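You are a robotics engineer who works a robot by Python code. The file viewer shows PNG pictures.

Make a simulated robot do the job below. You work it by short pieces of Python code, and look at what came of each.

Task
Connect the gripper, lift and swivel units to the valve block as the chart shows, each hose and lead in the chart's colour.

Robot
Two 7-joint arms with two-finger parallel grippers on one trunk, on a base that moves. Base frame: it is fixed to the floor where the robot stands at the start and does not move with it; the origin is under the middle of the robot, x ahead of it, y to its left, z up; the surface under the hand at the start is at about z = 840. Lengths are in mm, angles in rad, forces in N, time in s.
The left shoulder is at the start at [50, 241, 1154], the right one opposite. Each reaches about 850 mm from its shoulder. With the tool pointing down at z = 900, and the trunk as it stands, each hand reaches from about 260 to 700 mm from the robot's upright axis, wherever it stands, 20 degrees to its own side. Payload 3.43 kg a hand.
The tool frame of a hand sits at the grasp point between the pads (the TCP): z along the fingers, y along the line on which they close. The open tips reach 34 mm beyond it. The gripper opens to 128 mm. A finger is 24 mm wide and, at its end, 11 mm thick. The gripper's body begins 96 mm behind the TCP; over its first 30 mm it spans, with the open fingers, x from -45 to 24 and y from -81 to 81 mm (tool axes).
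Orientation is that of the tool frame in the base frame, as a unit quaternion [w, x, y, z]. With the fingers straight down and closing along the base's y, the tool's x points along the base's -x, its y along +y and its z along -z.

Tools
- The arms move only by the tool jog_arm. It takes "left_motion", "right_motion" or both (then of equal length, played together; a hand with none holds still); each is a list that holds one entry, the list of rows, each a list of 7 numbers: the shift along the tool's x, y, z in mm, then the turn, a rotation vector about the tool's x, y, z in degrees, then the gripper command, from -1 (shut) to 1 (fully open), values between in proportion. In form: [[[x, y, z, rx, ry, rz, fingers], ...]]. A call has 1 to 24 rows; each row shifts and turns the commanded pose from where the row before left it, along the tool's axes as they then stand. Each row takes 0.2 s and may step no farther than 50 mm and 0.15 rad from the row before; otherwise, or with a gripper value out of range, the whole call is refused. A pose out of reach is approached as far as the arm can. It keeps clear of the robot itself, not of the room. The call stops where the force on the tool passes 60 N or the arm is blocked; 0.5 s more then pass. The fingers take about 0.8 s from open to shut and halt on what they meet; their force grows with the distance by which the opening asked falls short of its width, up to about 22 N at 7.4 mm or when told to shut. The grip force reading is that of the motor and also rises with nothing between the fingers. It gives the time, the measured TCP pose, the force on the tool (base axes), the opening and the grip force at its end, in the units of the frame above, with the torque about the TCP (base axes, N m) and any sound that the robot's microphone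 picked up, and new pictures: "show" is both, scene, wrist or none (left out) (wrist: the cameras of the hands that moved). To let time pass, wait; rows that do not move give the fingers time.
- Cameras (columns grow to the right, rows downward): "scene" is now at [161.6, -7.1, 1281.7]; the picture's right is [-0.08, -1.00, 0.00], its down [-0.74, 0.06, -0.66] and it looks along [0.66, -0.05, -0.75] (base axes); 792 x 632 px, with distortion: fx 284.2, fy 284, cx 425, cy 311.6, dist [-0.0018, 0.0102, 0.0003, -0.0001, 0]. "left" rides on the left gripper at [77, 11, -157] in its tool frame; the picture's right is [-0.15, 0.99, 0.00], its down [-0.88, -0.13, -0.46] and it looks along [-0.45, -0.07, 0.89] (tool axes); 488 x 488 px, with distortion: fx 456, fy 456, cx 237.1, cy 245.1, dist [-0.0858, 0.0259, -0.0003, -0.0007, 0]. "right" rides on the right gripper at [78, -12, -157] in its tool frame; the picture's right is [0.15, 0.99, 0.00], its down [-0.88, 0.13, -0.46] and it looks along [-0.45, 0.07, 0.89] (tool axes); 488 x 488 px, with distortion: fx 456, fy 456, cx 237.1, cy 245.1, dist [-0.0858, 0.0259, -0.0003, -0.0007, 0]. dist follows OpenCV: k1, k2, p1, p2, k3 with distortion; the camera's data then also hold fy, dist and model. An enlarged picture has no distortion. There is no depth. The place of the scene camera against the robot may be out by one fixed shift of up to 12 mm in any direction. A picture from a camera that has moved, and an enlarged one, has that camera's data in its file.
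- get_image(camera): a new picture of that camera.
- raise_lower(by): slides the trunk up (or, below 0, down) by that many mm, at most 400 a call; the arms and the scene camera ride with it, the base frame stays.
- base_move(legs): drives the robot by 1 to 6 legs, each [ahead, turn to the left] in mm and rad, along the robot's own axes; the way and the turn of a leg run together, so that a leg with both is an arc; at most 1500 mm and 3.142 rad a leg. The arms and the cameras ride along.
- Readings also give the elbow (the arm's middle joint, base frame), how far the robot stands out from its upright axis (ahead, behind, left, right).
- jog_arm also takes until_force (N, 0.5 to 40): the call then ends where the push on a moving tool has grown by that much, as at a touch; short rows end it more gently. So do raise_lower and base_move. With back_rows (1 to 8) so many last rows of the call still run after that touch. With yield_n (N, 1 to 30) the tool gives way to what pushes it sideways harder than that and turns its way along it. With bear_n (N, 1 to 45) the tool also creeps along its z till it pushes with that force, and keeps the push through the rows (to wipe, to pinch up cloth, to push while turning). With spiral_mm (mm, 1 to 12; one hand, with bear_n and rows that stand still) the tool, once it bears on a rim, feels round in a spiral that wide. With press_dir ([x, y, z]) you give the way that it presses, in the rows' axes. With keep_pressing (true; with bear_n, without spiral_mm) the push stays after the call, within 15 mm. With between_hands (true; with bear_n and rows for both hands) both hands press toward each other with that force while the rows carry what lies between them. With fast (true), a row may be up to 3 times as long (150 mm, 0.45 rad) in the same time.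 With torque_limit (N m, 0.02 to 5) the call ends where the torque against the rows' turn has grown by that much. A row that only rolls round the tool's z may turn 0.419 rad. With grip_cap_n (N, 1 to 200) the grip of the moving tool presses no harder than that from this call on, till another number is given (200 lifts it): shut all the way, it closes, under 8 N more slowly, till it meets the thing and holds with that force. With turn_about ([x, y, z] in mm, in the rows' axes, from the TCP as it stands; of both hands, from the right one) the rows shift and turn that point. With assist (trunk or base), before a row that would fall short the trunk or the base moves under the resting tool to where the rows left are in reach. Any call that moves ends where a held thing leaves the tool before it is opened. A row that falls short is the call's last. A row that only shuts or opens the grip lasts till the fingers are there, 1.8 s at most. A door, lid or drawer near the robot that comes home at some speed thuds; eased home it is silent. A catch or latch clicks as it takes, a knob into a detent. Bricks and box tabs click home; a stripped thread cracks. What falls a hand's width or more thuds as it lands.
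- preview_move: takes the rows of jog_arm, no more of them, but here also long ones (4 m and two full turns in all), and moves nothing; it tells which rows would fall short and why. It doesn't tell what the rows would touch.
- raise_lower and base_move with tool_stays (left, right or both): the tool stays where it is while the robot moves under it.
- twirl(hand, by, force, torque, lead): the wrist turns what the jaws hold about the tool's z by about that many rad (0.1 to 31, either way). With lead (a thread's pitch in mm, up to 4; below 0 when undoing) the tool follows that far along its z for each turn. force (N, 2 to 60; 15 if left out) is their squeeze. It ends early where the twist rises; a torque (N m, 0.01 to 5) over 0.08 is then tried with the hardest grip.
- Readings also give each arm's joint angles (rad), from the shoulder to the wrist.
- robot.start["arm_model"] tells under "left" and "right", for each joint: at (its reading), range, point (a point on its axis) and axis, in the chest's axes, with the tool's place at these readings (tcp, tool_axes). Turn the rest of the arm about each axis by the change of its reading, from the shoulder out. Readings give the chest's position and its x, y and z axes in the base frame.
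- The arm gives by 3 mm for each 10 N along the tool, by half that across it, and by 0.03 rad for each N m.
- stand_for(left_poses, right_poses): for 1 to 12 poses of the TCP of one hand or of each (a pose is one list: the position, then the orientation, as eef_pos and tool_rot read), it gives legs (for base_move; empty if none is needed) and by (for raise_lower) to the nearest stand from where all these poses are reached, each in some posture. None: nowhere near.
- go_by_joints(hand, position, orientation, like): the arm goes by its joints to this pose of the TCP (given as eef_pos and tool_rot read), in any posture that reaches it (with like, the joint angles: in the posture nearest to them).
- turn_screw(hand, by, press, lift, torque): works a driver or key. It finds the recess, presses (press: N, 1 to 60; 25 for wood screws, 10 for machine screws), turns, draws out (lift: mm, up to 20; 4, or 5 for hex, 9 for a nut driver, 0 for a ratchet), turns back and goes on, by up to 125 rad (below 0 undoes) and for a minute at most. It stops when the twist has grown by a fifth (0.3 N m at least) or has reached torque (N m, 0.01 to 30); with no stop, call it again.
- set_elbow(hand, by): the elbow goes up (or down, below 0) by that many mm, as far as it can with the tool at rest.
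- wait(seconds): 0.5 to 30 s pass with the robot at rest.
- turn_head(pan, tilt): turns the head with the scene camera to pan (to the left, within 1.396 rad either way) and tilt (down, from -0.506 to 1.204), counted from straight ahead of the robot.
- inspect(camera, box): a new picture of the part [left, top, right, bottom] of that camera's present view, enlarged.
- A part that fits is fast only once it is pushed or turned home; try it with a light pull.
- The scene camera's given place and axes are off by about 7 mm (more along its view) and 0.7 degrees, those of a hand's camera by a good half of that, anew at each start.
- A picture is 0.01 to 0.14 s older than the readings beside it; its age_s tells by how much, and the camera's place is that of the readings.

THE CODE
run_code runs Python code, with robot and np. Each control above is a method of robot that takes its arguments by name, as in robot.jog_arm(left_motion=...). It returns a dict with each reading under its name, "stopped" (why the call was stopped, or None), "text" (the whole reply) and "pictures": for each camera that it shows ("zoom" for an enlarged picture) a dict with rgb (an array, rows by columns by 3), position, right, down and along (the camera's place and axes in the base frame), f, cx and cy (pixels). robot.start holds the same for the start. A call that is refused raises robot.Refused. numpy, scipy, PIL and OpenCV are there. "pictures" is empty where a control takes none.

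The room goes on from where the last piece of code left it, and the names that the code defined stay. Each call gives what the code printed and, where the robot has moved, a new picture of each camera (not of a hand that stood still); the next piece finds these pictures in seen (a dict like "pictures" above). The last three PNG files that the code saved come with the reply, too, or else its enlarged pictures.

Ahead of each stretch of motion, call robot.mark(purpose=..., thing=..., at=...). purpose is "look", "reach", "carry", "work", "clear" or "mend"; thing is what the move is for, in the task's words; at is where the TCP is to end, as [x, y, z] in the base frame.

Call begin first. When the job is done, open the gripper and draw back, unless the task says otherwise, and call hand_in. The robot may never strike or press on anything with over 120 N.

Request:
begin()

```text
The code runs in /workdir/runs/start0.
time: 0.0
left_eef_pos: [464.4, 226.3, 1172.7]
left_tool_rot: [0.001, -0.001, 1.0, -0.002]
left_force: [-0.6, 0.4, 0.1]
left_moment: [-0.01, -0.02, 0.01]
left_finger_gap: 128.1
left_grasp_force: 0.0
left_joint angles: [2.058, 0.667, -1.47, 1.426, -1.222, 2.011, -2.283]
left_elbow: [275.9, 419.6, 1274.8]
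right_eef_pos: [425.2, -112.6, 1210.0]
right_tool_rot: [0.0, 0.0, 1.0, 0.0]
right_force: [0.0, -0.3, -0.1]
right_moment: [0.0, 0.02, 0.01]
right_finger_gap: 128.3
right_grasp_force: 0.0
right_joint angles: [2.122, 0.414, -1.405, 1.398, -1.098, 2.011, -2.005]
right_elbow: [296.7, -345.9, 1310.9]
trunk travel left (down, up): [-325.0, 76.0]
robot x, y, heading: [-4.0, 0.4, 0.001]
stands out: [513.0, 280.0, 483.0, 414.0]
chest position: [1.0, 0.3, 1155.1]
chest axes: [[1.0, 0.0, 0.0], [0.0, 1.0, 0.0], [0.0, 0.0, 1.0]]
head pan, tilt: [-0.079, 0.843]
at 0 s; pictures: scene, right, left
```

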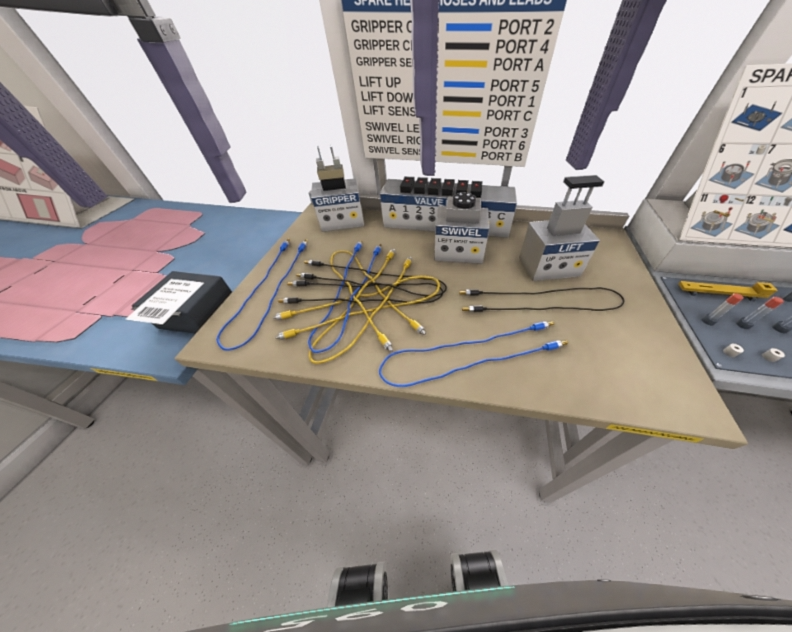

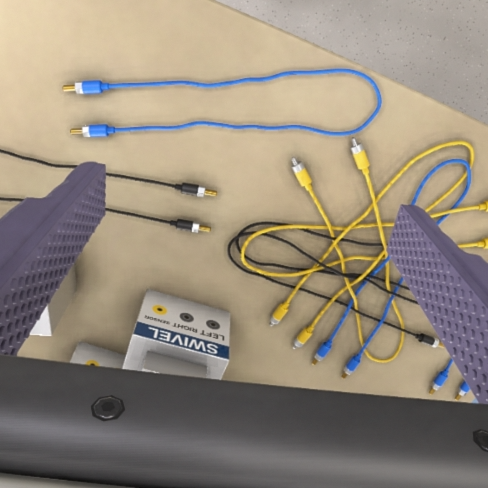

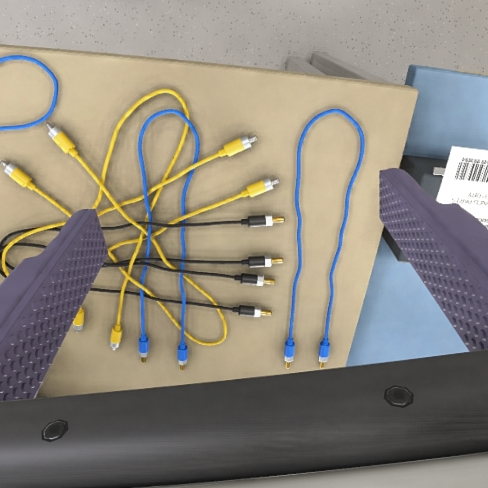

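```python
import json
print(robot.start.keys())
print({k:(v if k!='pictures' else None) for k,v in robot.start.items() if k not in ('text',)})
for c,p in robot.start['pictures'].items():
    print(c,{k:(v if k!='rgb' else v.shape) for k,v in p.items()})
r=robot.inspect(camera='scene',box=[320,0,580,200])
r=robot.inspect(camera='scene',box=[290,130,470,270])
r=robot.inspect(camera='scene',box=[420,150,620,300])
```

```text
dict_keys(['stopped', 'text', 'time', 'left_eef_pos', 'left_tool_rot', 'left_force', 'left_moment', 'left_finger_gap', 'left_grasp_force', 'left_joint angles', 'left_elbow', 'right_eef_pos', 'right_tool_rot', 'right_force', 'right_moment', 'right_finger_gap', 'right_grasp_force', 'right_joint angles', 'right_elbow', 'trunk travel left (down, up)', 'robot x, y, heading', 'stands out', 'chest position', 'chest axes', 'head pan, tilt', 'pictures', 'arm_model'])
{'stopped': None, 'time': 0.0, 'left_eef_pos': [464.4, 226.3, 1172.7], 'left_tool_rot': [0.001, -0.001, 1.0, -0.002], 'left_force': [-0.6, 0.4, 0.1], 'left_moment': [-0.01, -0.02, 0.01], 'left_finger_gap': 128.1, 'left_grasp_force': 0.0, 'left_joint angles': [2.058, 0.667, -1.47, 1.426, -1.222, 2.011, -2.283], 'left_elbow': [275.9, 419.6, 1274.8], 'right_eef_pos': [425.2, -112.6, 1210.0], 'right_tool_rot': [0.0, 0.0, 1.0, 0.0], 'right_force': [0.0, -0.3, -0.1], 'right_moment': [0.0, 0.02, 0.01], 'right_finger_gap': 128.3, 'right_grasp_force': 0.0, 'right_joint angles': [2.122, 0.414, -1.405, 1.398, -1.098, 2.011, -2.005], 'right_elbow': [296.7, -345.9, 1310.9], 'trunk travel left (down, up)': [-325.0, 76.0], 'robot x, y, heading': [-4.0, 0.4, 0.001], 'stands out': [513.0, 280.0, 483.0, 414.0], 'chest position': [1.0, 0.3, 1155.1], 'chest axes': [[1.0, 0.0, 0.0], [0.0, 1.0, 0.0], [0.0, 0.0, 1.0]], 'head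 pan, tilt': [-0.079, 0.843], 'pictures': None, 'arm_model': {'left': {'at': [2.05722, 0.66689, -1.47027, 1.42558, -1.22138, 2.00992, -2.28289], 'range': [[-1.15192, 2.96706], [-0.40143, 2.56563], [-2.56563, 2.56563], [0.03491, 2.51327], [-2.86234, 2.86234], [-2.00713, 2.00713], [-3.00197, 3.00197]], 'point': [[50.0, 176.7, 0.0], [50.0, 241.1, 0.0], [114.6, 298.7, 34.2], [275.3, 417.2, 121.4], [344.4, 366.1, 168.5], [465.3, 226.5, 255.3], [465.2, 226.5, 200.3]], 'axis': [[0.0, -1.0, 0.0], [-0.4675, 0.0, 0.884], [-0.6946, -0.6185, -0.3674], [0.5201, -0.0789, -0.8505], [-0.5923, 0.6841, -0.4257], [0.7563, 0.6543, -0.0007], [0.0002, 0.0009, 1.0]], 'slides': [False, False, False, False, False, False, False], 'tcp': [465.2, 226.3, 19.3], 'tool_axes': [[-1.0, -0.0011, 0.0002], [-0.0011, 1.0, -0.0009], [-0.0002, -0.0009, -1.0]]}, 'right': {'at': [2.12249, 0.41312, -1.40499, 1.39766, -1.09711, 2.00992, -2.00556], 'range': [[-1.15192, 2.96706], [-0.40143, 2.56563], [-2.56563, 2.56563], [0.03491, 2.51327], [-2.86234, 2.86234], [-2.00713, 2.00713], [-3.00197, 3.00197]], 'point': [[50.0, -176.8, 0.0], [50.0, -241.2, 0.0], [122.5, -278.5, 44.6], [296.8, -347.6, 155.8], [347.9, -279.8, 204.9], [425.7, -112.4, 291.7], [425.7, -112.4, 236.7]], 'axis': [[0.0, -1.0, 0.0], [0.5241, 0.0, -0.8516], [0.78, -0.4015, 0.48], [-0.5734, -0.1512, 0.8052], [0.3813, 0.8206, 0.4257], [-0.9069, 0.4214, -0.0001], [0.0003, 0.0005, -1.0]], 'slides': [False, False, False, False, False, False, False], 'tcp': [425.8, -112.3, 55.7], 'tool_axes': [[-1.0, 0.0003, -0.0003], [0.0003, 1.0, 0.0005], [0.0003, 0.0005, -1.0]]}}}
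scene {'position': array([ 161.6,   -7.1, 1281.7]), 'right': array([-0.078, -0.997,  0.   ]), 'down': array([-0.7447,  0.0583, -0.6649]), 'along': array([ 0.6628, -0.0519, -0.747 ]), 'f': 284.2, 'cx': 425.0, 'cy': 311.6, 'fy': 284.0, 'dist': array([-0.0018,  0.0102,  0.0003, -0.0001,  0.    ]), 'model': 'radial', 'age_s': 0.11, 'rgb': (632, 792, 3)}
right {'position': array([ 348.2, -124.2, 1366.8]), 'right': array([-0.1471,  0.9892,  0.0028]), 'down': array([0.8804, 0.1297, 0.456 ]), 'along': array([ 0.4507,  0.0696, -0.89  ]), 'f': 456.0, 'cx': 237.1, 'cy': 245.1, 'fy': 456.0, 'dist': array([-0.0858,  0.0259, -0.0003, -0.0007,  0.    ]), 'model': 'radial', 'age_s': 0.109, 'rgb': (488, 488, 3)}
left {'position': array([ 386.7,  237.5, 1331. ]), 'right': array([ 0.1438,  0.9896, -0.0013]), 'down': array([ 0.8806, -0.1274,  0.4564]), 'along': array([ 0.4515, -0.0668, -0.8898]), 'f': 456.0, 'cx': 237.1, 'cy': 245.1, 'fy': 456.0, 'dist': array([-0.0858,  0.0259, -0.0003, -0.0007,  0.    ]), 'model': 'radial', 'age_s': 0.115, 'rgb': (488, 488, 3)}
at 0 s; pictures: 002_zoom.png, 003_zoom.png, 004_zoom.png
```

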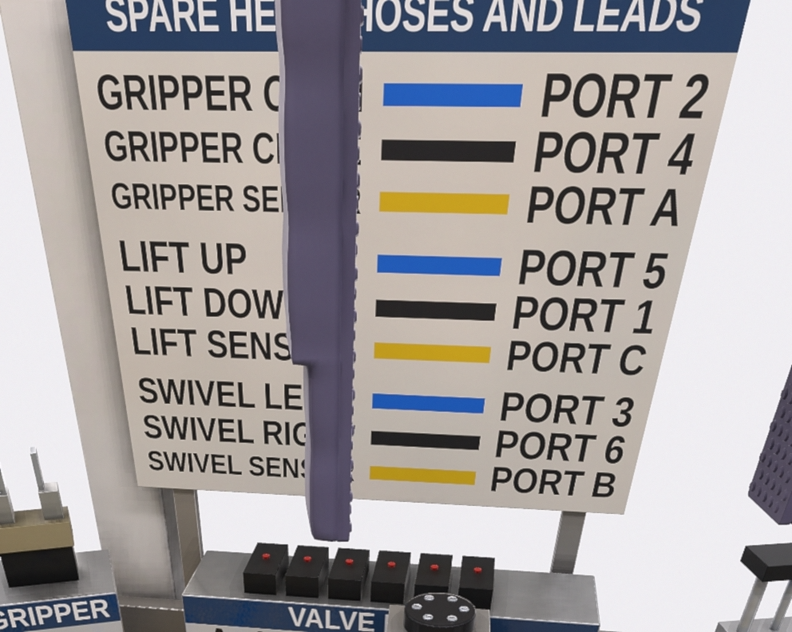

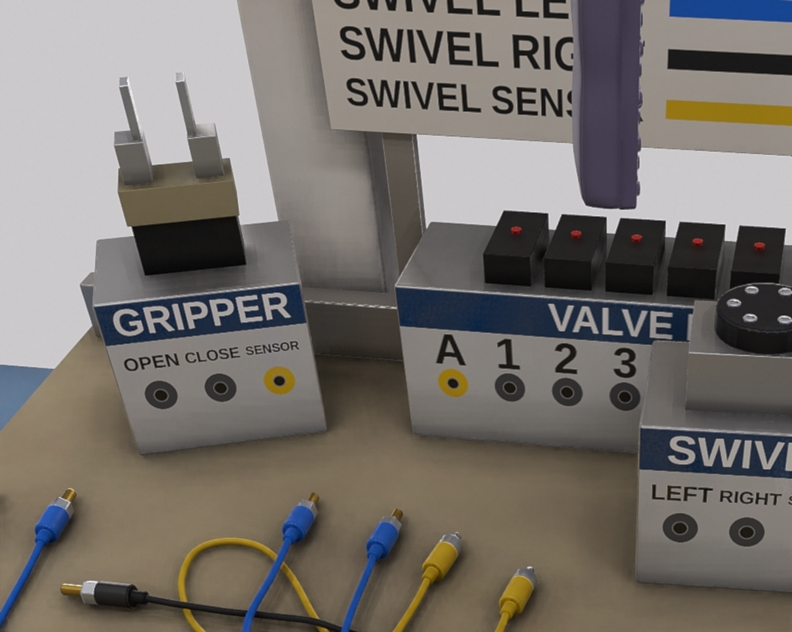

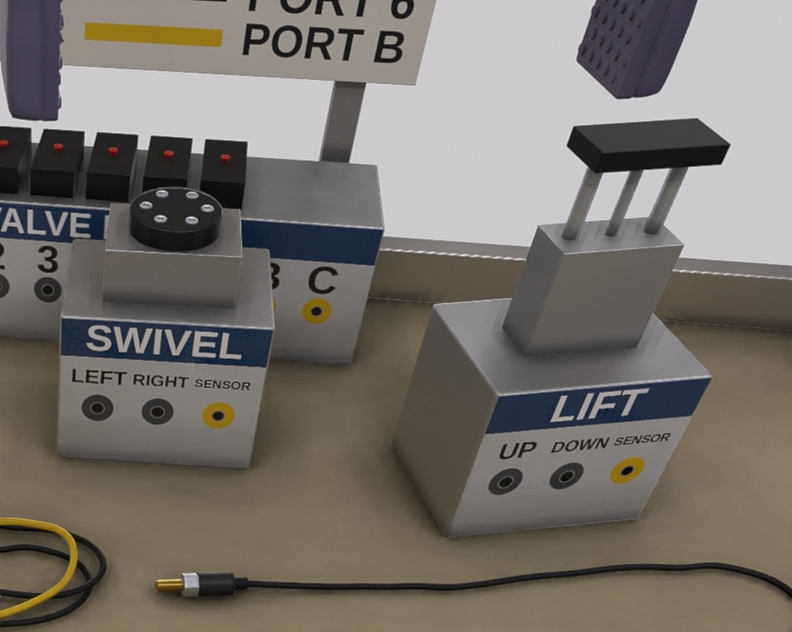

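```python
S0=robot.start['pictures']
Z={}
Z['a']=robot.inspect(camera='scene',box=[200,220,460,400])['pictures']['zoom']
Z['b']=robot.inspect(camera='left',box=[0,60,340,400])['pictures']['zoom']
Z['c']=robot.inspect(camera='right',box=[200,100,488,400])['pictures']['zoom']
print({k:(v if k!='rgb' else v.shape) for k,v in Z['a'].items()})
import os
print(os.listdir('.'))
```

```text
{'position': array([ 161.6,   -7.1, 1281.7]), 'right': array([-0.078, -0.997,  0.   ]), 'down': array([-0.7447,  0.0583, -0.6649]), 'along': array([ 0.6628, -0.0519, -0.747 ]), 'f': 868.0, 'cx': 685.0, 'cy': 320.9, 'age_s': 0.11, 'rgb': (632, 792, 3)}
['now.json', '.link', '.new', '.mark', '.shown', 'printed.txt', 'pics']
at 0 s; pictures: 005_zoom.png, 006_zoom.png, 007_zoom.png
```

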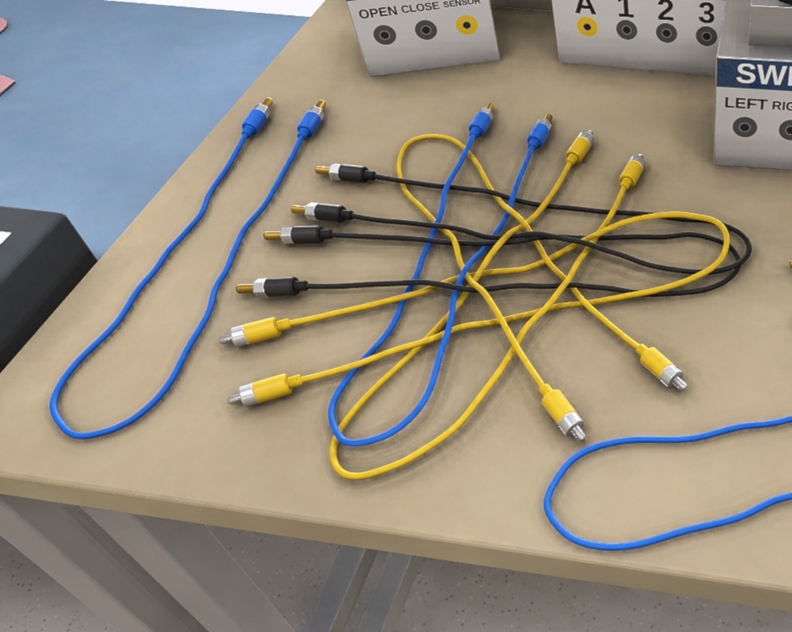

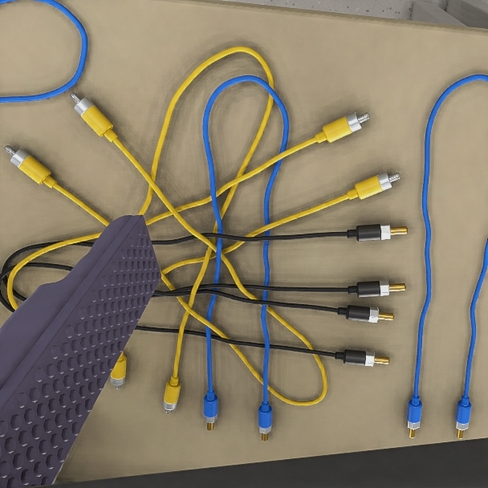

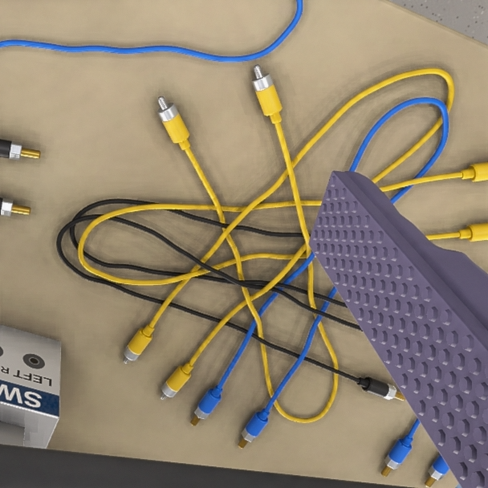

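```python
import cv2
from PIL import Image, ImageDraw
from scipy.spatial.transform import Rotation as Rot
np.set_printoptions(precision=3,suppress=True,linewidth=160)
def camR(p): return np.array([p['right'],p['down'],p['along']],float)
def camK(p): return np.array([[p['f'],0,p['cx']],[0,p.get('fy',p['f']),p['cy']],[0,0,1.]])
def camD(p): return np.array(p['dist'],float) if 'dist' in p and p['dist'] is not None else np.zeros(5)
def ray(p,uv):
    n=cv2.undistortPoints(np.array([[uv]],float),camK(p),camD(p)).reshape(2)
    d=camR(p).T@np.array([n[0],n[1],1.]); return np.array(p['position'],float),d/np.linalg.norm(d)
def proj(p,X):
    X=np.atleast_2d(np.array(X,float)); c=(X-p['position'])@camR(p).T
    uv,_=cv2.projectPoints(c,np.zeros(3),np.zeros(3),camK(p),camD(p)); uv=uv.reshape(-1,2)
    return uv[0] if len(uv)==1 else uv
def onz(p,uv,z):
    o,d=ray(p,uv); return o+d*(z-o[2])/d[2]
def onplane(p,uv,P,n):
    o,d=ray(p,uv); return o+d*np.dot(np.array(P)-o,n)/np.dot(d,n)
def tri(obs):
    A=np.zeros((3,3));b=np.zeros(3)
    rs=[ray(p,uv) for p,uv in obs]
    for o,d in rs:
        M=np.eye(3)-np.outer(d,d);A+=M;b+=M@o
    X=np.linalg.solve(A,b)
    return X,[round(float(np.linalg.norm(np.cross(X-o,d))),1) for o,d in rs]
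def save(img,name,s=1):
    im=Image.fromarray(np.ascontiguousarray(img))
    if s!=1: im=im.resize((int(im.width*s),int(im.height*s)),Image.LANCZOS)
    im.save(name)
def ortho(p,x0,x1,y0,y1,z,s=2):
    xs=np.arange(x1,x0,-1/s); ys=np.arange(y1,y0,-1/s)
    X,Y=np.meshgrid(xs,ys,indexing='ij')
    P=np.stack([X,Y,np.full_like(X,z)],-1).reshape(-1,3)
    uv=proj(p,P).reshape(len(xs),len(ys),2).astype(np.float32)
    return cv2.remap(p['rgb'],uv[...,0],uv[...,1],cv2.INTER_CUBIC)
a,b,c=Z['a'],Z['b'],Z['c']
# plug tips
for nm,ob in dict(y1=[(a,(582,437)),(b,(73,95)),(c,(256,66))],
 y2=[(a,(685,387)),(b,(7,147)),(c,(161,97))],
 y3=[(a,(228,402)),(b,(369,116))],
 y4=[(a,(219,342)),(b,(400,177))],
 k1=[(a,(236,289)),(b,(408,230))],
 k4=[(a,(314,169)),(b,(390,361)),(c,(404,398))],
 b3=[(a,(491,102)),(b,(264,440)),(c,(241,447))],
 b1=[(a,(272,97)),(b,(460,438))],
 y5=[(a,(591,130)),(b,(168,413)),(c,(162,400))],
 ).items(): print(nm,*tri(ob))
```

```text
y1 [455.316  27.656 855.051] [3.4, 3.9, 2.5]
y2 [486.633 -35.382 856.029] [3.2, 3.2, 2.0]
y3 [502.544 243.994 852.33 ] [5.0, 5.0]
y4 [553.405 262.745 852.169] [5.8, 5.8]
k1 [599.822 264.12  853.347] [5.2, 5.2]
k4 [723.714 235.52  858.694] [5.9, 5.5, 0.8]
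b3 [798.925 104.128 861.125] [5.0, 3.9, 1.3]
b1 [825.515 292.028 857.464] [4.6, 4.6]
y5 [755.382  20.341 859.491] [5.2, 3.6, 2.0]
at 0 s; pictures: none, as the robot has not moved
```

```python
sc=S0['scene']
big=robot.inspect(camera='scene',box=[170,130,680,450])['pictures']['zoom']
o=ortho(big,330,1050,-500,450,845,1.3)
im=Image.fromarray(o);d=ImageDraw.Draw(im)
for x in range(400,1051,100):
    d.line([(0,(1050-x)*1.3),(20,(1050-x)*1.3)],fill='red');d.text((22,(1050-x)*1.3),str(x),fill='red')
for y in range(-500,451,100):
    d.line([((450-y)*1.3,0),((450-y)*1.3,20)],fill='red');d.text(((450-y)*1.3,22),str(y),fill='red')
im.save('o.png')
za=robot.inspect(camera='scene',box=[290,130,470,270])['pictures']['zoom']
zb=robot.inspect(camera='scene',box=[420,150,620,300])['pictures']['zoom']
for nm,p,uv in [('gripFL',za,(141,454)),('gripFR',za,(327,432)),('valveFL',za,(413,435)),('swFL',za,(637,582)),('swFL',zb,(58,457)),('swFR',zb,(249,467)),('valveFR',zb,(352,364)),('liftFL',zb,(449,536)),('liftFR',zb,(638,518)),('liftBL',zb,(392,446))]:
    print(nm,onz(p,uv,845))
```

```text
gripFL [865.663 221.385 845.   ]
gripFR [881.896 107.208 845.   ]
valveFL [874.12   52.476 845.   ]
swFL [714.711 -74.472 845.   ]
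swFL [714.259 -73.98  845.   ]
swFR [ 695.437 -189.526  845.   ]
valveFR [ 798.584 -282.463  845.   ]
liftFL [ 624.679 -290.84   845.   ]
liftFR [ 631.311 -406.07   845.   ]
liftBL [ 708.889 -282.913  845.   ]
at 0 s; pictures: o.png
```

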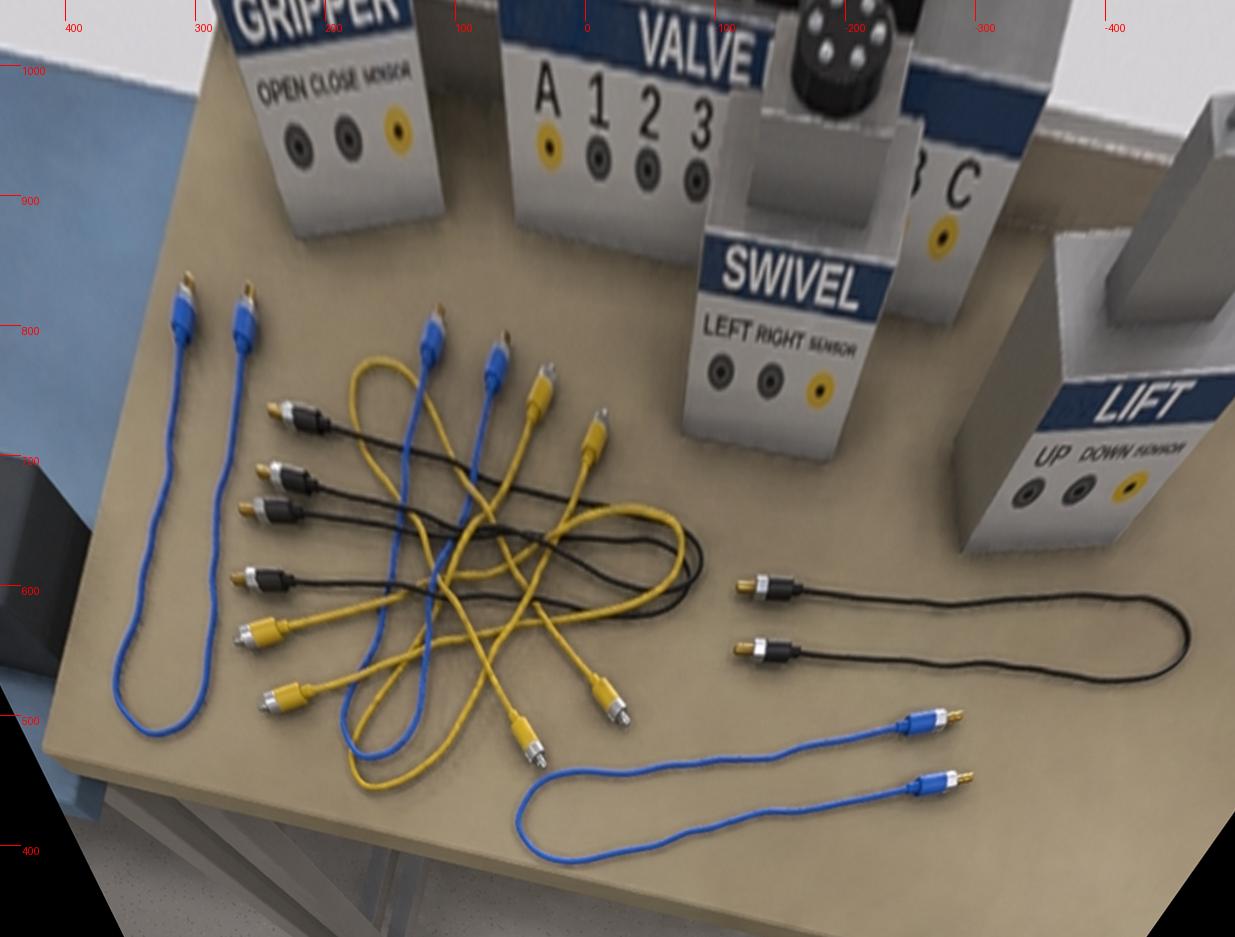

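```python
zc=robot.inspect(camera='right',box=[0,250,250,420])['pictures']['zoom']
zd=robot.inspect(camera='scene',box=[400,165,532,270])['pictures']['zoom']
ze=robot.inspect(camera='right',box=[40,50,240,250])['pictures']['zoom']
```

```text
at 0 s; pictures: 011_zoom.png, 012_zoom.png, 013_zoom.png
```

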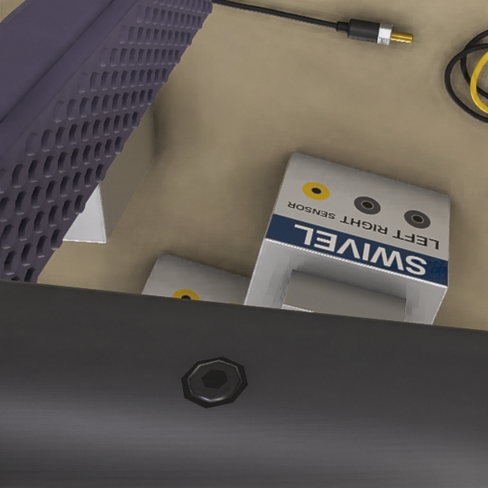

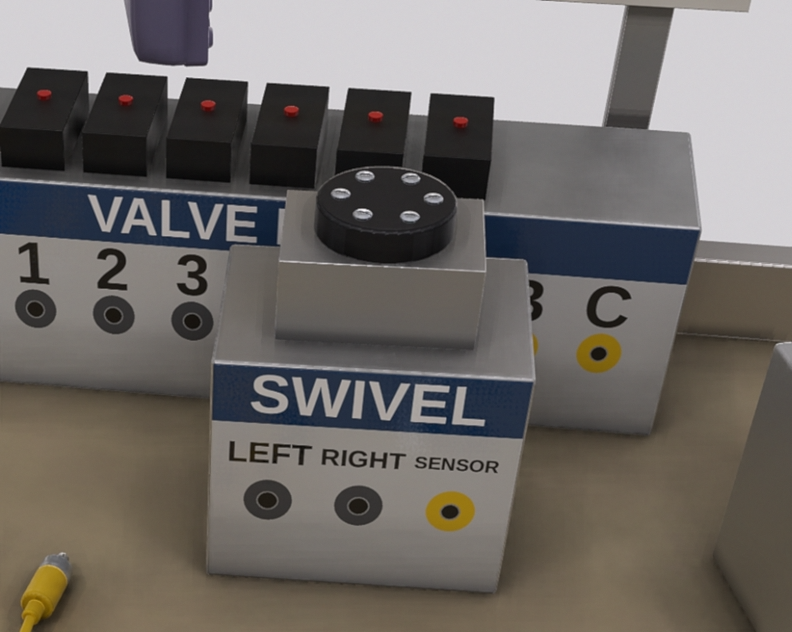

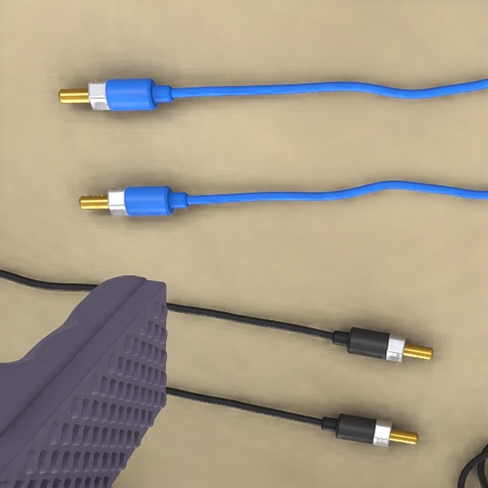

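```python
for nm,ob in dict(swS=[(zd,(450,511)),(zc,(316,191))],swR=[(zd,(358,506)),(zc,(367,205))],swL=[(zd,(267,499)),(zc,(416,219))],
 C=[(zd,(598,353)),(zc,(186,298))],
 vFR=[(zd,(651,434)),(zc,(161,254))],
 sFRb=[(zd,(497,592)),(zc,(293,152))],
 sFLb=[(zd,(207,573)),(zc,(450,195))],
 sFRt=[(zd,(534,378)),(zc,(264,239))],
 sFLt=[(zd,(211,362)),(zc,(447,286))],
 lFLt=[(zb,(499,396)),(zc,(104,243))],
 ).items(): print(nm,*tri(ob))
for z in (840,845,850):
  print(z,[onz(zd,uv,z) for uv in [(497,592),(207,573),(651,434),(0,381)]])
print([onz(zd,uv,950) for uv in [(534,378),(211,362),(230,246),(527,260),(699,228),(690,133)]])
```

```text
swS [ 707.5   -170.614  874.751] [1.9, 1.9]
swR [ 714.504 -134.798  874.16 ] [1.7, 1.7]
swL [721.435 -99.328 874.408] [1.8, 1.8]
C [ 819.948 -259.682  872.597] [2.1, 2.1]
vFR [ 815.032 -290.6    832.839] [1.6, 1.6]
sFRb [ 702.752 -193.741  836.929] [1.3, 1.3]
sFLb [722.891 -75.78  838.124] [1.2, 1.2]
sFRt [ 705.941 -194.247  933.888] [2.3, 2.3]
sFLt [727.36  -75.738 933.195] [1.6, 1.6]
lFLt [ 762.575 -342.151  859.68 ] [27.7, 27.7]
840 [array([ 699.91 , -191.394,  840.   ]), array([721.47 , -74.529, 840.   ]), array([ 805.637, -284.86 ,  840.   ]), array([872.116,   7.94 , 840.   ])]
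845 [array([ 693.816, -189.308,  845.   ]), array([715.133, -73.766, 845.   ]), array([ 798.347, -281.716,  845.   ]), array([864.073,   7.77 , 845.   ])]
850 [array([ 687.722, -187.222,  850.   ]), array([708.795, -73.003, 850.   ]), array([ 791.056, -278.572,  850.   ]), array([856.03,   7.6 , 850.  ])]
[array([ 682.38 , -183.907,  950.   ]), array([701.606, -71.209, 950.   ]), array([783.617, -87.034, 950.   ]), array([ 763.941, -199.988,  950.   ]), array([ 783.327, -273.388,  950.   ]), array([ 864.462, -293.592,  950.   ])]
at 0 s; pictures: none, as the robot has not moved
```

```python
for nm,uv,z in [('FLcorner',(177,357),838),('FRcorner',(747,443),838),('BR',(625,228),838),('BL',(303,211),838),('legL',(311,463),0),('legR',(543,501),0),('wheelL',(360,566),120),('wheelR',(476,553),120),('chest',(430,598),1200)]:
    print(nm,onz(sc,uv,z))
for nm,uv in dict(tip=(59,96),pinbase=(89,96),nut=(107,95),bodyend=(154,94),boot=(172,93),top=(130,79),bot=(130,110),pt=(72,89),pb=(72,103)).items(): print(nm,onz(ze,uv,848))
zf=robot.inspect(camera='scene',box=[160,330,760,632])['pictures']['zoom']
zg=robot.inspect(camera='left',box=[90,120,300,330])['pictures']['zoom']
zh=robot.inspect(camera='scene',box=[315,250,455,350])['pictures']['zoom']
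```

```text
FLcorner [480.215 421.15  838.   ]
FRcorner [ 262.348 -487.083  838.   ]
BR [ 826.798 -625.927  838.   ]
BL [994.426 301.098 838.   ]
legL [508.306 433.436   0.   ]
legR [ 307.683 -466.23     0.   ]
wheelL [177.058 189.446 120.   ]
wheelR [ 178.522 -167.45   120.   ]
chest [ 156.815   -7.744 1200.   ]
tip [ 446.172 -302.802  848.   ]
pinbase [ 444.164 -289.266  848.   ]
nut [ 442.52 -281.14  848.  ]
bodyend [ 438.937 -259.941  848.   ]
boot [ 437.295 -251.83   848.   ]
top [ 434.001 -270.77   848.   ]
bot [ 447.607 -270.758  848.   ]
pt [ 442.224 -296.866  848.   ]
pb [ 448.397 -297.008  848.   ]
at 0 s; pictures: 014_zoom.png, 015_zoom.png, 016_zoom.png
```

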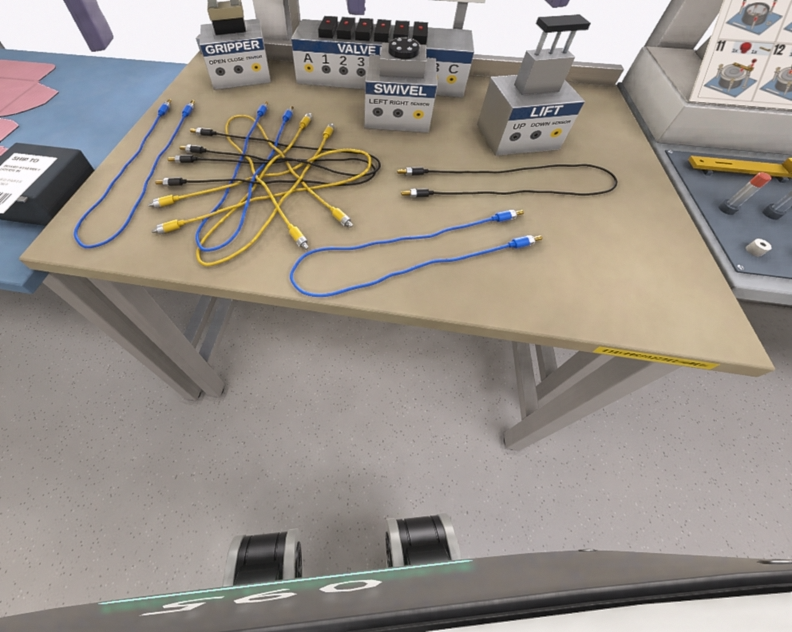

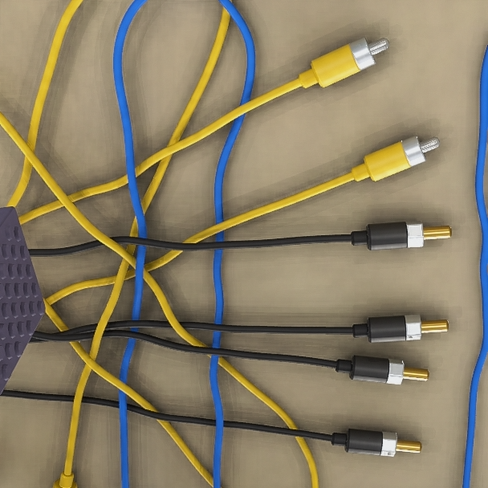

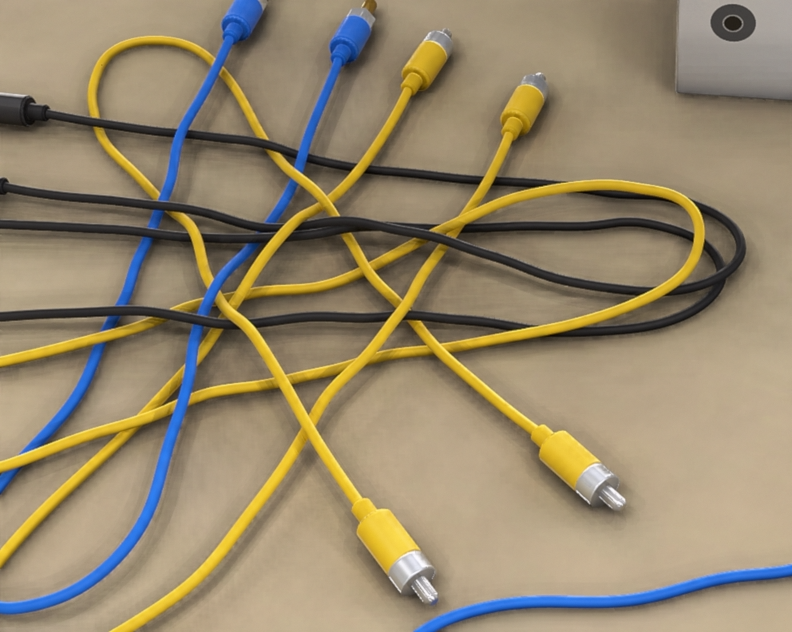

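```python
zi=robot.inspect(camera='scene',box=[20,0,290,215])['pictures']['zoom']
zj=robot.inspect(camera='scene',box=[400,0,680,200])['pictures']['zoom']
zk=robot.inspect(camera='left',box=[0,130,488,488])['pictures']['zoom']
# swivel superstructure
n_=np.array([0.9845,-0.175,0]); 
pb=[onz(zd,uv,938) for uv in [(276,339),(478,347)]];print(pb)
pt=[onplane(zd,uv,pb[0],n_) for uv in [(279,263),(486,270)]];print(pt)
print([onz(zd,uv,pt[0][2]) for uv in [(286,190),(484,198)]])
F=onz(zd,(207,573),838)
print('top of body',[onplane(zd,uv,F,n_) for uv in [(211,362),(534,378)]], [onplane(zd,uv,F,n_) for uv in [(267,499),(358,506),(450,511)]])
```

```text
[array([735.052, -99.539, 938.   ]), array([ 723.605, -174.197,  938.   ])]
[array([735.157, -98.951, 968.548]), array([ 722.14 , -172.179,  969.786])]
[array([ 790.06 , -108.75 ,  968.548]), array([ 777.8  , -183.361,  968.548])]
top of body [array([724.174, -73.888, 936.138]), array([ 703.352, -191.027,  936.643])] [array([719.99 , -97.426, 876.534]), array([ 713.667, -132.995,  875.735]), array([ 707.331, -168.642,  875.917])]
at 0 s; pictures: 017_zoom.png, 018_zoom.png, 019_zoom.png
```

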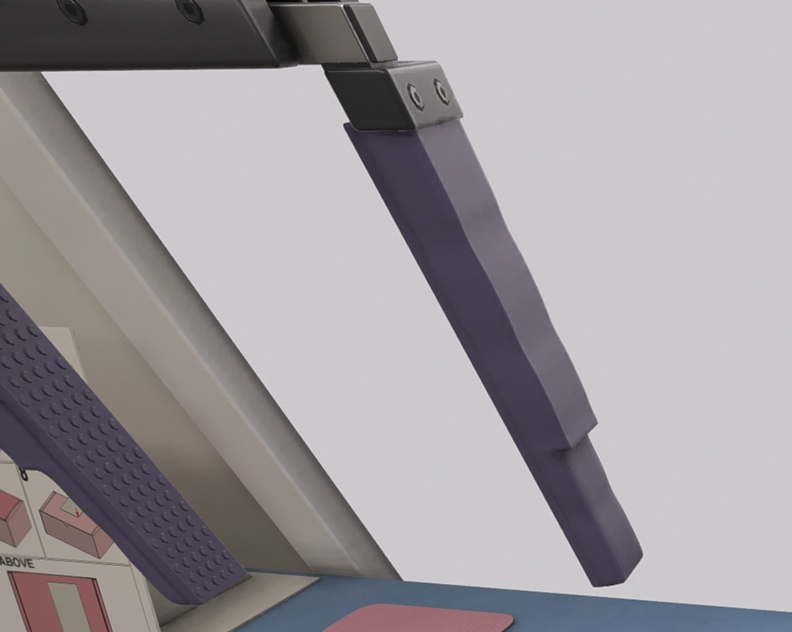

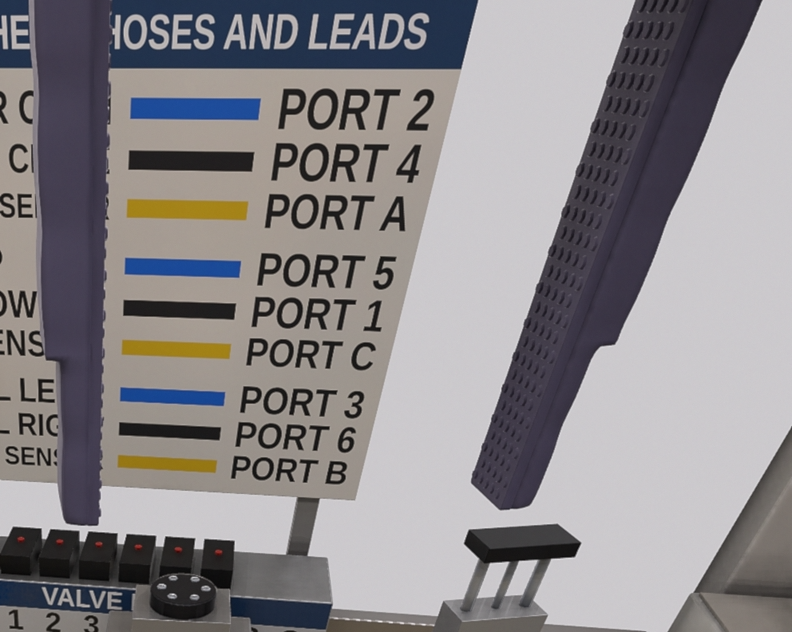

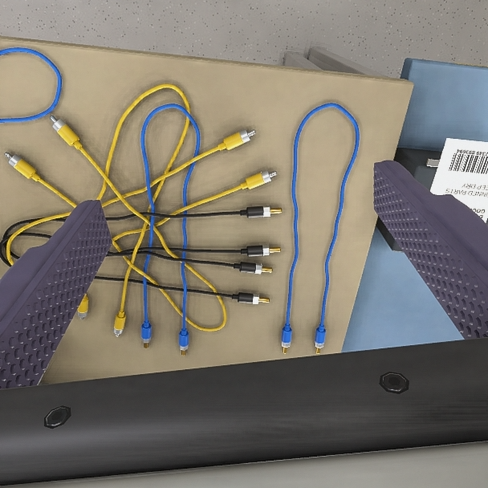

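```python
def q2R(q): return Rot.from_quat([q[1],q[2],q[3],q[0]]).as_matrix()
def R2q(R):
    q=Rot.from_matrix(R).as_quat(); return [float(q[3]),float(q[0]),float(q[1]),float(q[2])]
TL=np.array(robot.start['left_eef_pos']);RL=q2R(robot.start['left_tool_rot'])
for nm,uv in dict(tipin=(592,585),tipout=(625,582),stepo=(571,449),topin=(345,124),topout=(415,130),carr=(386,68),bodyend=(298,64),rail=(372,62)).items():
    print(nm,RL.T@(onplane(zi,uv,TL+RL@np.array([12,0,0]),RL[:,0])-TL))
AM=robot.start['arm_model']
def fk(hand,q,full=False):
    m=AM[hand];R=np.eye(3);t=np.zeros(3);pts=[];axs=[]
    for i in range(7):
        a=np.array(m['axis'][i]);a=a/np.linalg.norm(a);p=np.array(m['point'][i])
        pts.append(R@p+t);axs.append(R@a)
        Ri=Rot.from_rotvec(a*(q[i]-m['at'][i])).as_matrix()
        t=t+R@(p-Ri@p);R=R@Ri
    P=R@np.array(m['tcp'])+t;Rt=R@np.array(m['tool_axes']).T
    return (P,Rt,np.array(pts),np.array(axs)) if full else (P,Rt)
def ik(hand,P,R,q0,it=60,center=0.0):
    q=np.array(q0,float);rg=np.array(AM[hand]['range'])
    for k in range(it):
        p,r,pts,axs=fk(hand,q,True)
        e=np.r_[(P-p)/300,Rot.from_matrix(R@r.T).as_rotvec()]
        if np.linalg.norm(e)<3e-4: break
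        J=np.vstack([np.cross(axs,p-pts).T/300,axs.T])
        w=np.ones(7)
        for _ in range(3):
            Jw=J*w
            dq=w*(Jw.T@np.linalg.solve(Jw@Jw.T+1e-3*np.eye(6),e))
            bad=((q<=rg[:,0]+1e-6)&(dq<0))|((q>=rg[:,1]-1e-6)&(dq>0))
            if not bad.any(): break
            w[bad]=0
        s=max(1,np.abs(dq).max()/0.3)
        q=np.clip(q+dq/s,rg[:,0],rg[:,1])
    p,r=fk(hand,q)
    return q,np.linalg.norm(P-p),np.degrees(np.linalg.norm(Rot.from_matrix(R@r.T).as_rotvec()))
def toolR(psi,tilt=0,roll=0):
    # psi: heading (deg) of the tool's -x; tilt: fingers lean toward that heading
    R0=np.array([[-1,0,0],[0,1,0],[0,0,-1.]])
    return Rot.from_euler('z',psi,degrees=True).as_matrix()@Rot.from_euler('x',roll,degrees=True).as_matrix()@Rot.from_euler('y',-tilt,degrees=True).as_matrix()@R0
print(toolR(0,30))
for h in ('left','right'):
    pts=np.array(AM[h]['point']);print(np.linalg.norm(pts[3]-pts[1]),np.linalg.norm(pts[5]-pts[3]))
    q=np.array(AM[h]['at']);q[3]=0.035;_,_,p,_=fk(h,q,True);print('max',np.linalg.norm(p[5]-p[1]))
    q[3]=0.5;_,_,p,_=fk(h,q,True);print(np.linalg.norm(p[5]-p[1]))
def pose(P,psi,tilt): return [float(v) for v in P]+R2q(toolR(psi,tilt))
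print(robot.stand_for(left_poses=[pose((850,200,900),8,20),pose((845,30,900),-13,20),pose((512,230,870),100,20),pose((598,-143,870),90,20)],right_poses=[pose((820,-110,900),-13,10),pose((790,-255,900),-13,10),pose((478,43,870),-150,20)]))
```

```text
tipin [ 12.    -55.891  33.789]
tipout [ 12.    -67.218  33.215]
stepo [ 12.    -71.374  -9.453]
topin [ 12.    -56.886 -82.997]
topout [ 12.    -72.268 -81.749]
carr [ 12.    -72.693 -92.426]
bodyend [ 12.    -53.71  -93.248]
rail [ 12.    -70.253 -93.436]
[[-0.866  0.     0.5  ]
 [ 0.     1.     0.   ]
 [-0.5    0.    -0.866]]
310.65939548000154 300.6587766887905
max 610.6129960075483
600.950552752096
310.6522814981406 300.6710162287014
max 610.6212146777143
600.943716318498
{'stopped': None, 'text': 'legs: None\nby: None', 'legs': None, 'by': None, 'pictures': {}}
at 0 s; pictures: scene
```

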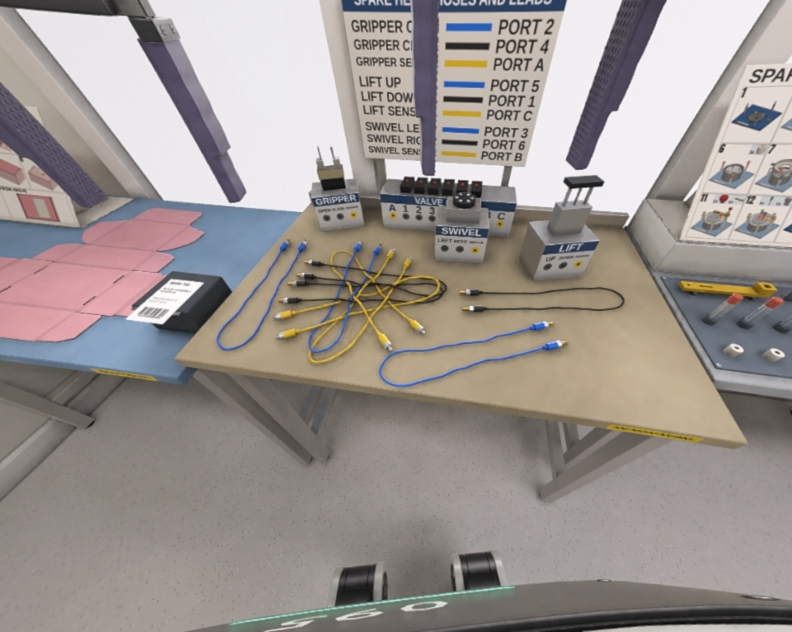

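```python
for h,P,psi,t in [('right',(820,-110,905),-13,15),('left',(820,-110,905),-13,15),('left',(850,30,905),-13,15),('right',(900,-240,905),0,0),('right',(1000,-240,905),0,0),('right',(1200,-240,905),0,0)]:
    r=robot.stand_for(**{h+'_poses':[pose(P,psi,t)]});print(h,P,r['text'].replace('\n',' '))
```

```text
right (820, -110, 905) legs: [[0.0, 0.321], [237.2, 0.0], [0.0, -0.321]] by: 0.0
left (820, -110, 905) legs: [[0.0, -0.321], [237.2, 0.0], [0.0, 0.059]] by: 0.0
left (850, 30, 905) legs: [[225.0, 0.0], [0.0, -0.262]] by: 0.0
right (900, -240, 905) legs: [[0.0, -0.464], [167.7, 0.0], [0.0, 1.511]] by: -100.0
right (1000, -240, 905) legs: None by: None
right (1200, -240, 905) legs: None by: None
at 0 s; pictures: scene
```

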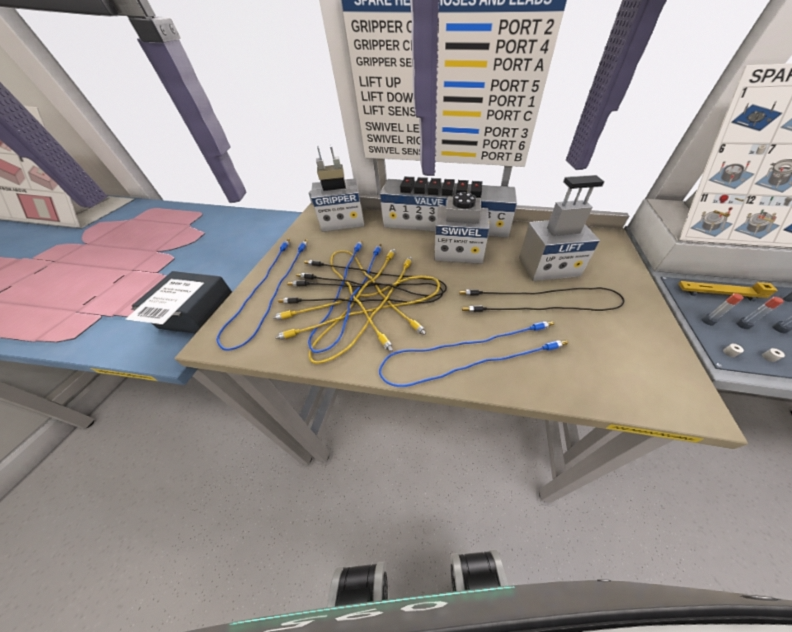

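```python
TH=np.radians(-13.0);U=np.array([np.cos(TH),np.sin(TH),0]);V=np.array([-np.sin(TH),np.cos(TH),0])
def uv2(u,v,z): return U*u+V*v+np.array([0,0,z])
def endof(legs,x=-4,y=0.4,h=0.001):
    for a,t in legs:
        if abs(t)<1e-9: x+=a*np.cos(h);y+=a*np.sin(h)
        else:
            x+=a/t*(np.sin(h+t)-np.sin(h));y-=a/t*(np.cos(h+t)-np.cos(h));h+=t
    return round(x*U[0]+y*U[1]),round(x*V[0]+y*V[1]),round(np.degrees(h)+13,1)
for u in (760,800,830,860,890,920,960):
    r=robot.stand_for(left_poses=[pose(uv2(u,300,1050),-13,0)],right_poses=[pose(uv2(u,-150,1050),-13,0)])
    print(u,r['legs'],r['by'],endof(r['legs']) if r['legs'] is not None else None)
for u in (0,-200,-500):
    r=robot.stand_for(left_poses=[pose(uv2(u,200,1050),-13,0)],right_poses=[pose(uv2(u,-200,1050),-13,0)])
    print(u,r['legs'],r['by'],endof(r['legs']) if r['legs'] is not None else None)
```

```text
760 [[0.0, -0.321], [237.2, 0.0], [0.0, 0.059]] 0.0 (232, -23, np.float64(-2.0))
800 [[0.0, -0.321], [237.2, 0.0], [0.0, 0.059]] 0.0 (232, -23, np.float64(-2.0))
830 [[0.0, -0.321], [237.2, 0.0], [0.0, 0.059]] 0.0 (232, -23, np.float64(-2.0))
860 None None None
890 None None None
920 None None None
960 None None None
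0 [[0.0, -0.785], [106.1, 0.0], [0.0, 0.785]] -100.0 (86, -57, np.float64(13.1))
-200 [] 0.0 (-4, -1, np.float64(13.1))
-500 [[0.0, -0.464], [-167.7, 0.0], [0.0, 0.464]] 0.0 (-167, 39, np.float64(13.1))
at 0 s; pictures: scene
```

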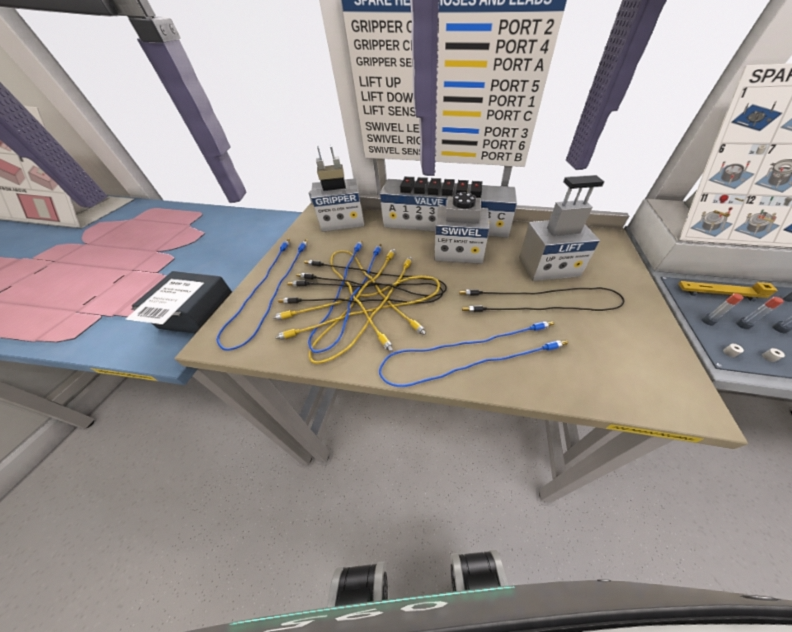

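```python
ST=dict(robot.start)   # latest readings
VIEWS=[]
def upd(r):
    for k,v in r.items():
        if k not in('pictures','text'): ST[k]=v
    return r
def tool(h): return np.array(ST[h+'_eef_pos'],float),q2R(ST[h+'_tool_rot'])
def snap(cam,box=None,tag=''):
    r=robot.get_image(camera=cam) if box is None else robot.inspect(camera=cam,box=[int(b) for b in box])
    p=list(r['pictures'].values())[0] if box is None else r['pictures']['zoom']
    p=dict(p);p['cam']=cam;p['tag']=tag;p['base']=list(ST['robot x, y, heading'])
    if cam!='scene': p['T']=tool(cam)
    p['id']=len(VIEWS);VIEWS.append(p);return p
for box in ([300,175,432,280],[400,170,532,275],[490,200,622,305]): p=snap('scene',box,'s0')
p=snap('right',[70,290,240,400],'s0')
print(robot.get_image(camera='left').keys())
```

```text
dict_keys(['stopped', 'text', 'taken', 'pictures'])
at 0 s; pictures: 041_zoom.png, 042_zoom.png, 043_zoom.png
```

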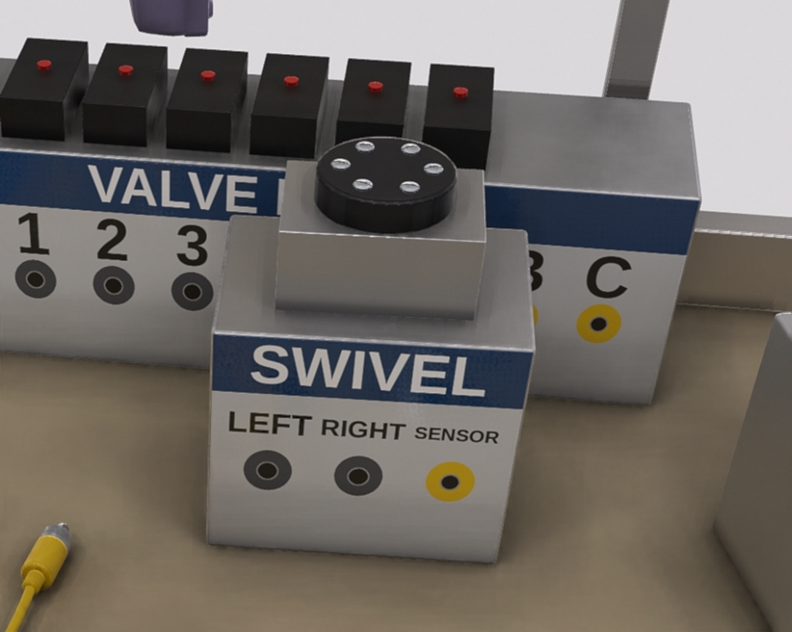

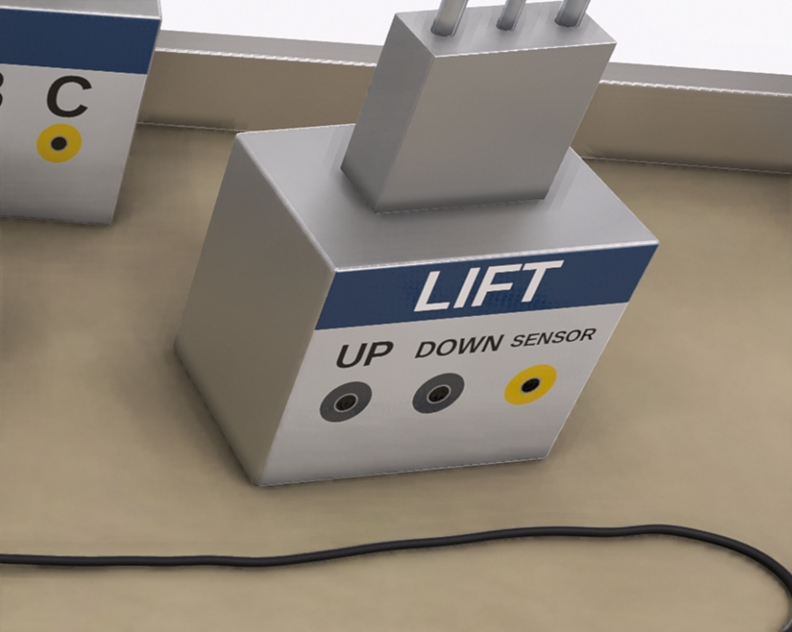

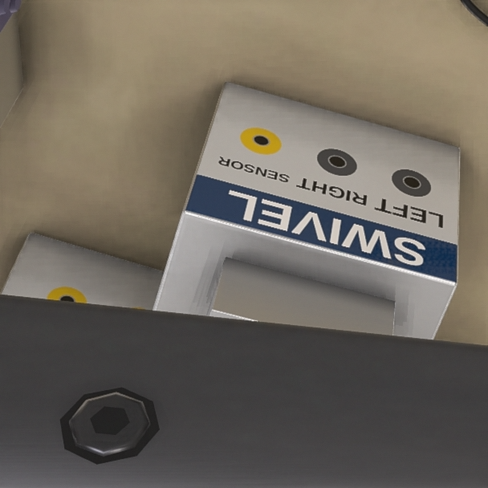

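```python
robot.mark(purpose='reach',thing='bench with the valve block and the units',at=[598,-254,1210])
r=upd(robot.base_move(legs=[[40,-0.3],[180,0.072]]))
print(r['text'])
print(endof([[40,-0.3],[180,0.072]]))
```

```text
time: 2.8
left_eef_pos: [715.9, 61.9, 1173.0]
left_tool_rot: [0.0, 0.114, 0.993, 0.0]
left_force: [0.6, 0.3, 1.2]
left_moment: [-0.02, -0.02, 0.0]
left_finger_gap: 128.1
left_grasp_force: 0.0
left_joint angles: [2.056, 0.667, -1.47, 1.426, -1.222, 2.011, -2.283]
left_elbow: [575.4, 290.8, 1276.5]
right_eef_pos: [601.5, -259.7, 1208.3]
right_tool_rot: [0.0, 0.114, 0.993, 0.0]
right_force: [-0.4, -0.6, -0.1]
right_moment: [-0.01, 0.04, -0.01]
right_finger_gap: 128.3
right_grasp_force: 0.2
right_joint angles: [2.122, 0.412, -1.405, 1.398, -1.098, 2.011, -2.005]
right_elbow: [420.2, -458.5, 1308.6]
trunk travel left (down, up): [-325.0, 76.0]
robot x, y, heading: [214.9, -54.5, -0.222]
stands out: [513.0, 280.0, 483.0, 414.0]
chest position: [212.0, -54.1, 1154.5]
chest axes: [[0.9739, -0.227, -0.0003], [0.227, 0.9739, 0.0], [0.0003, -0.0001, 1.0]]
head pan, tilt: [-0.079, 0.843]
(216, -4, np.float64(-0.0))
at 3 s; pictures: scene, right, left
```

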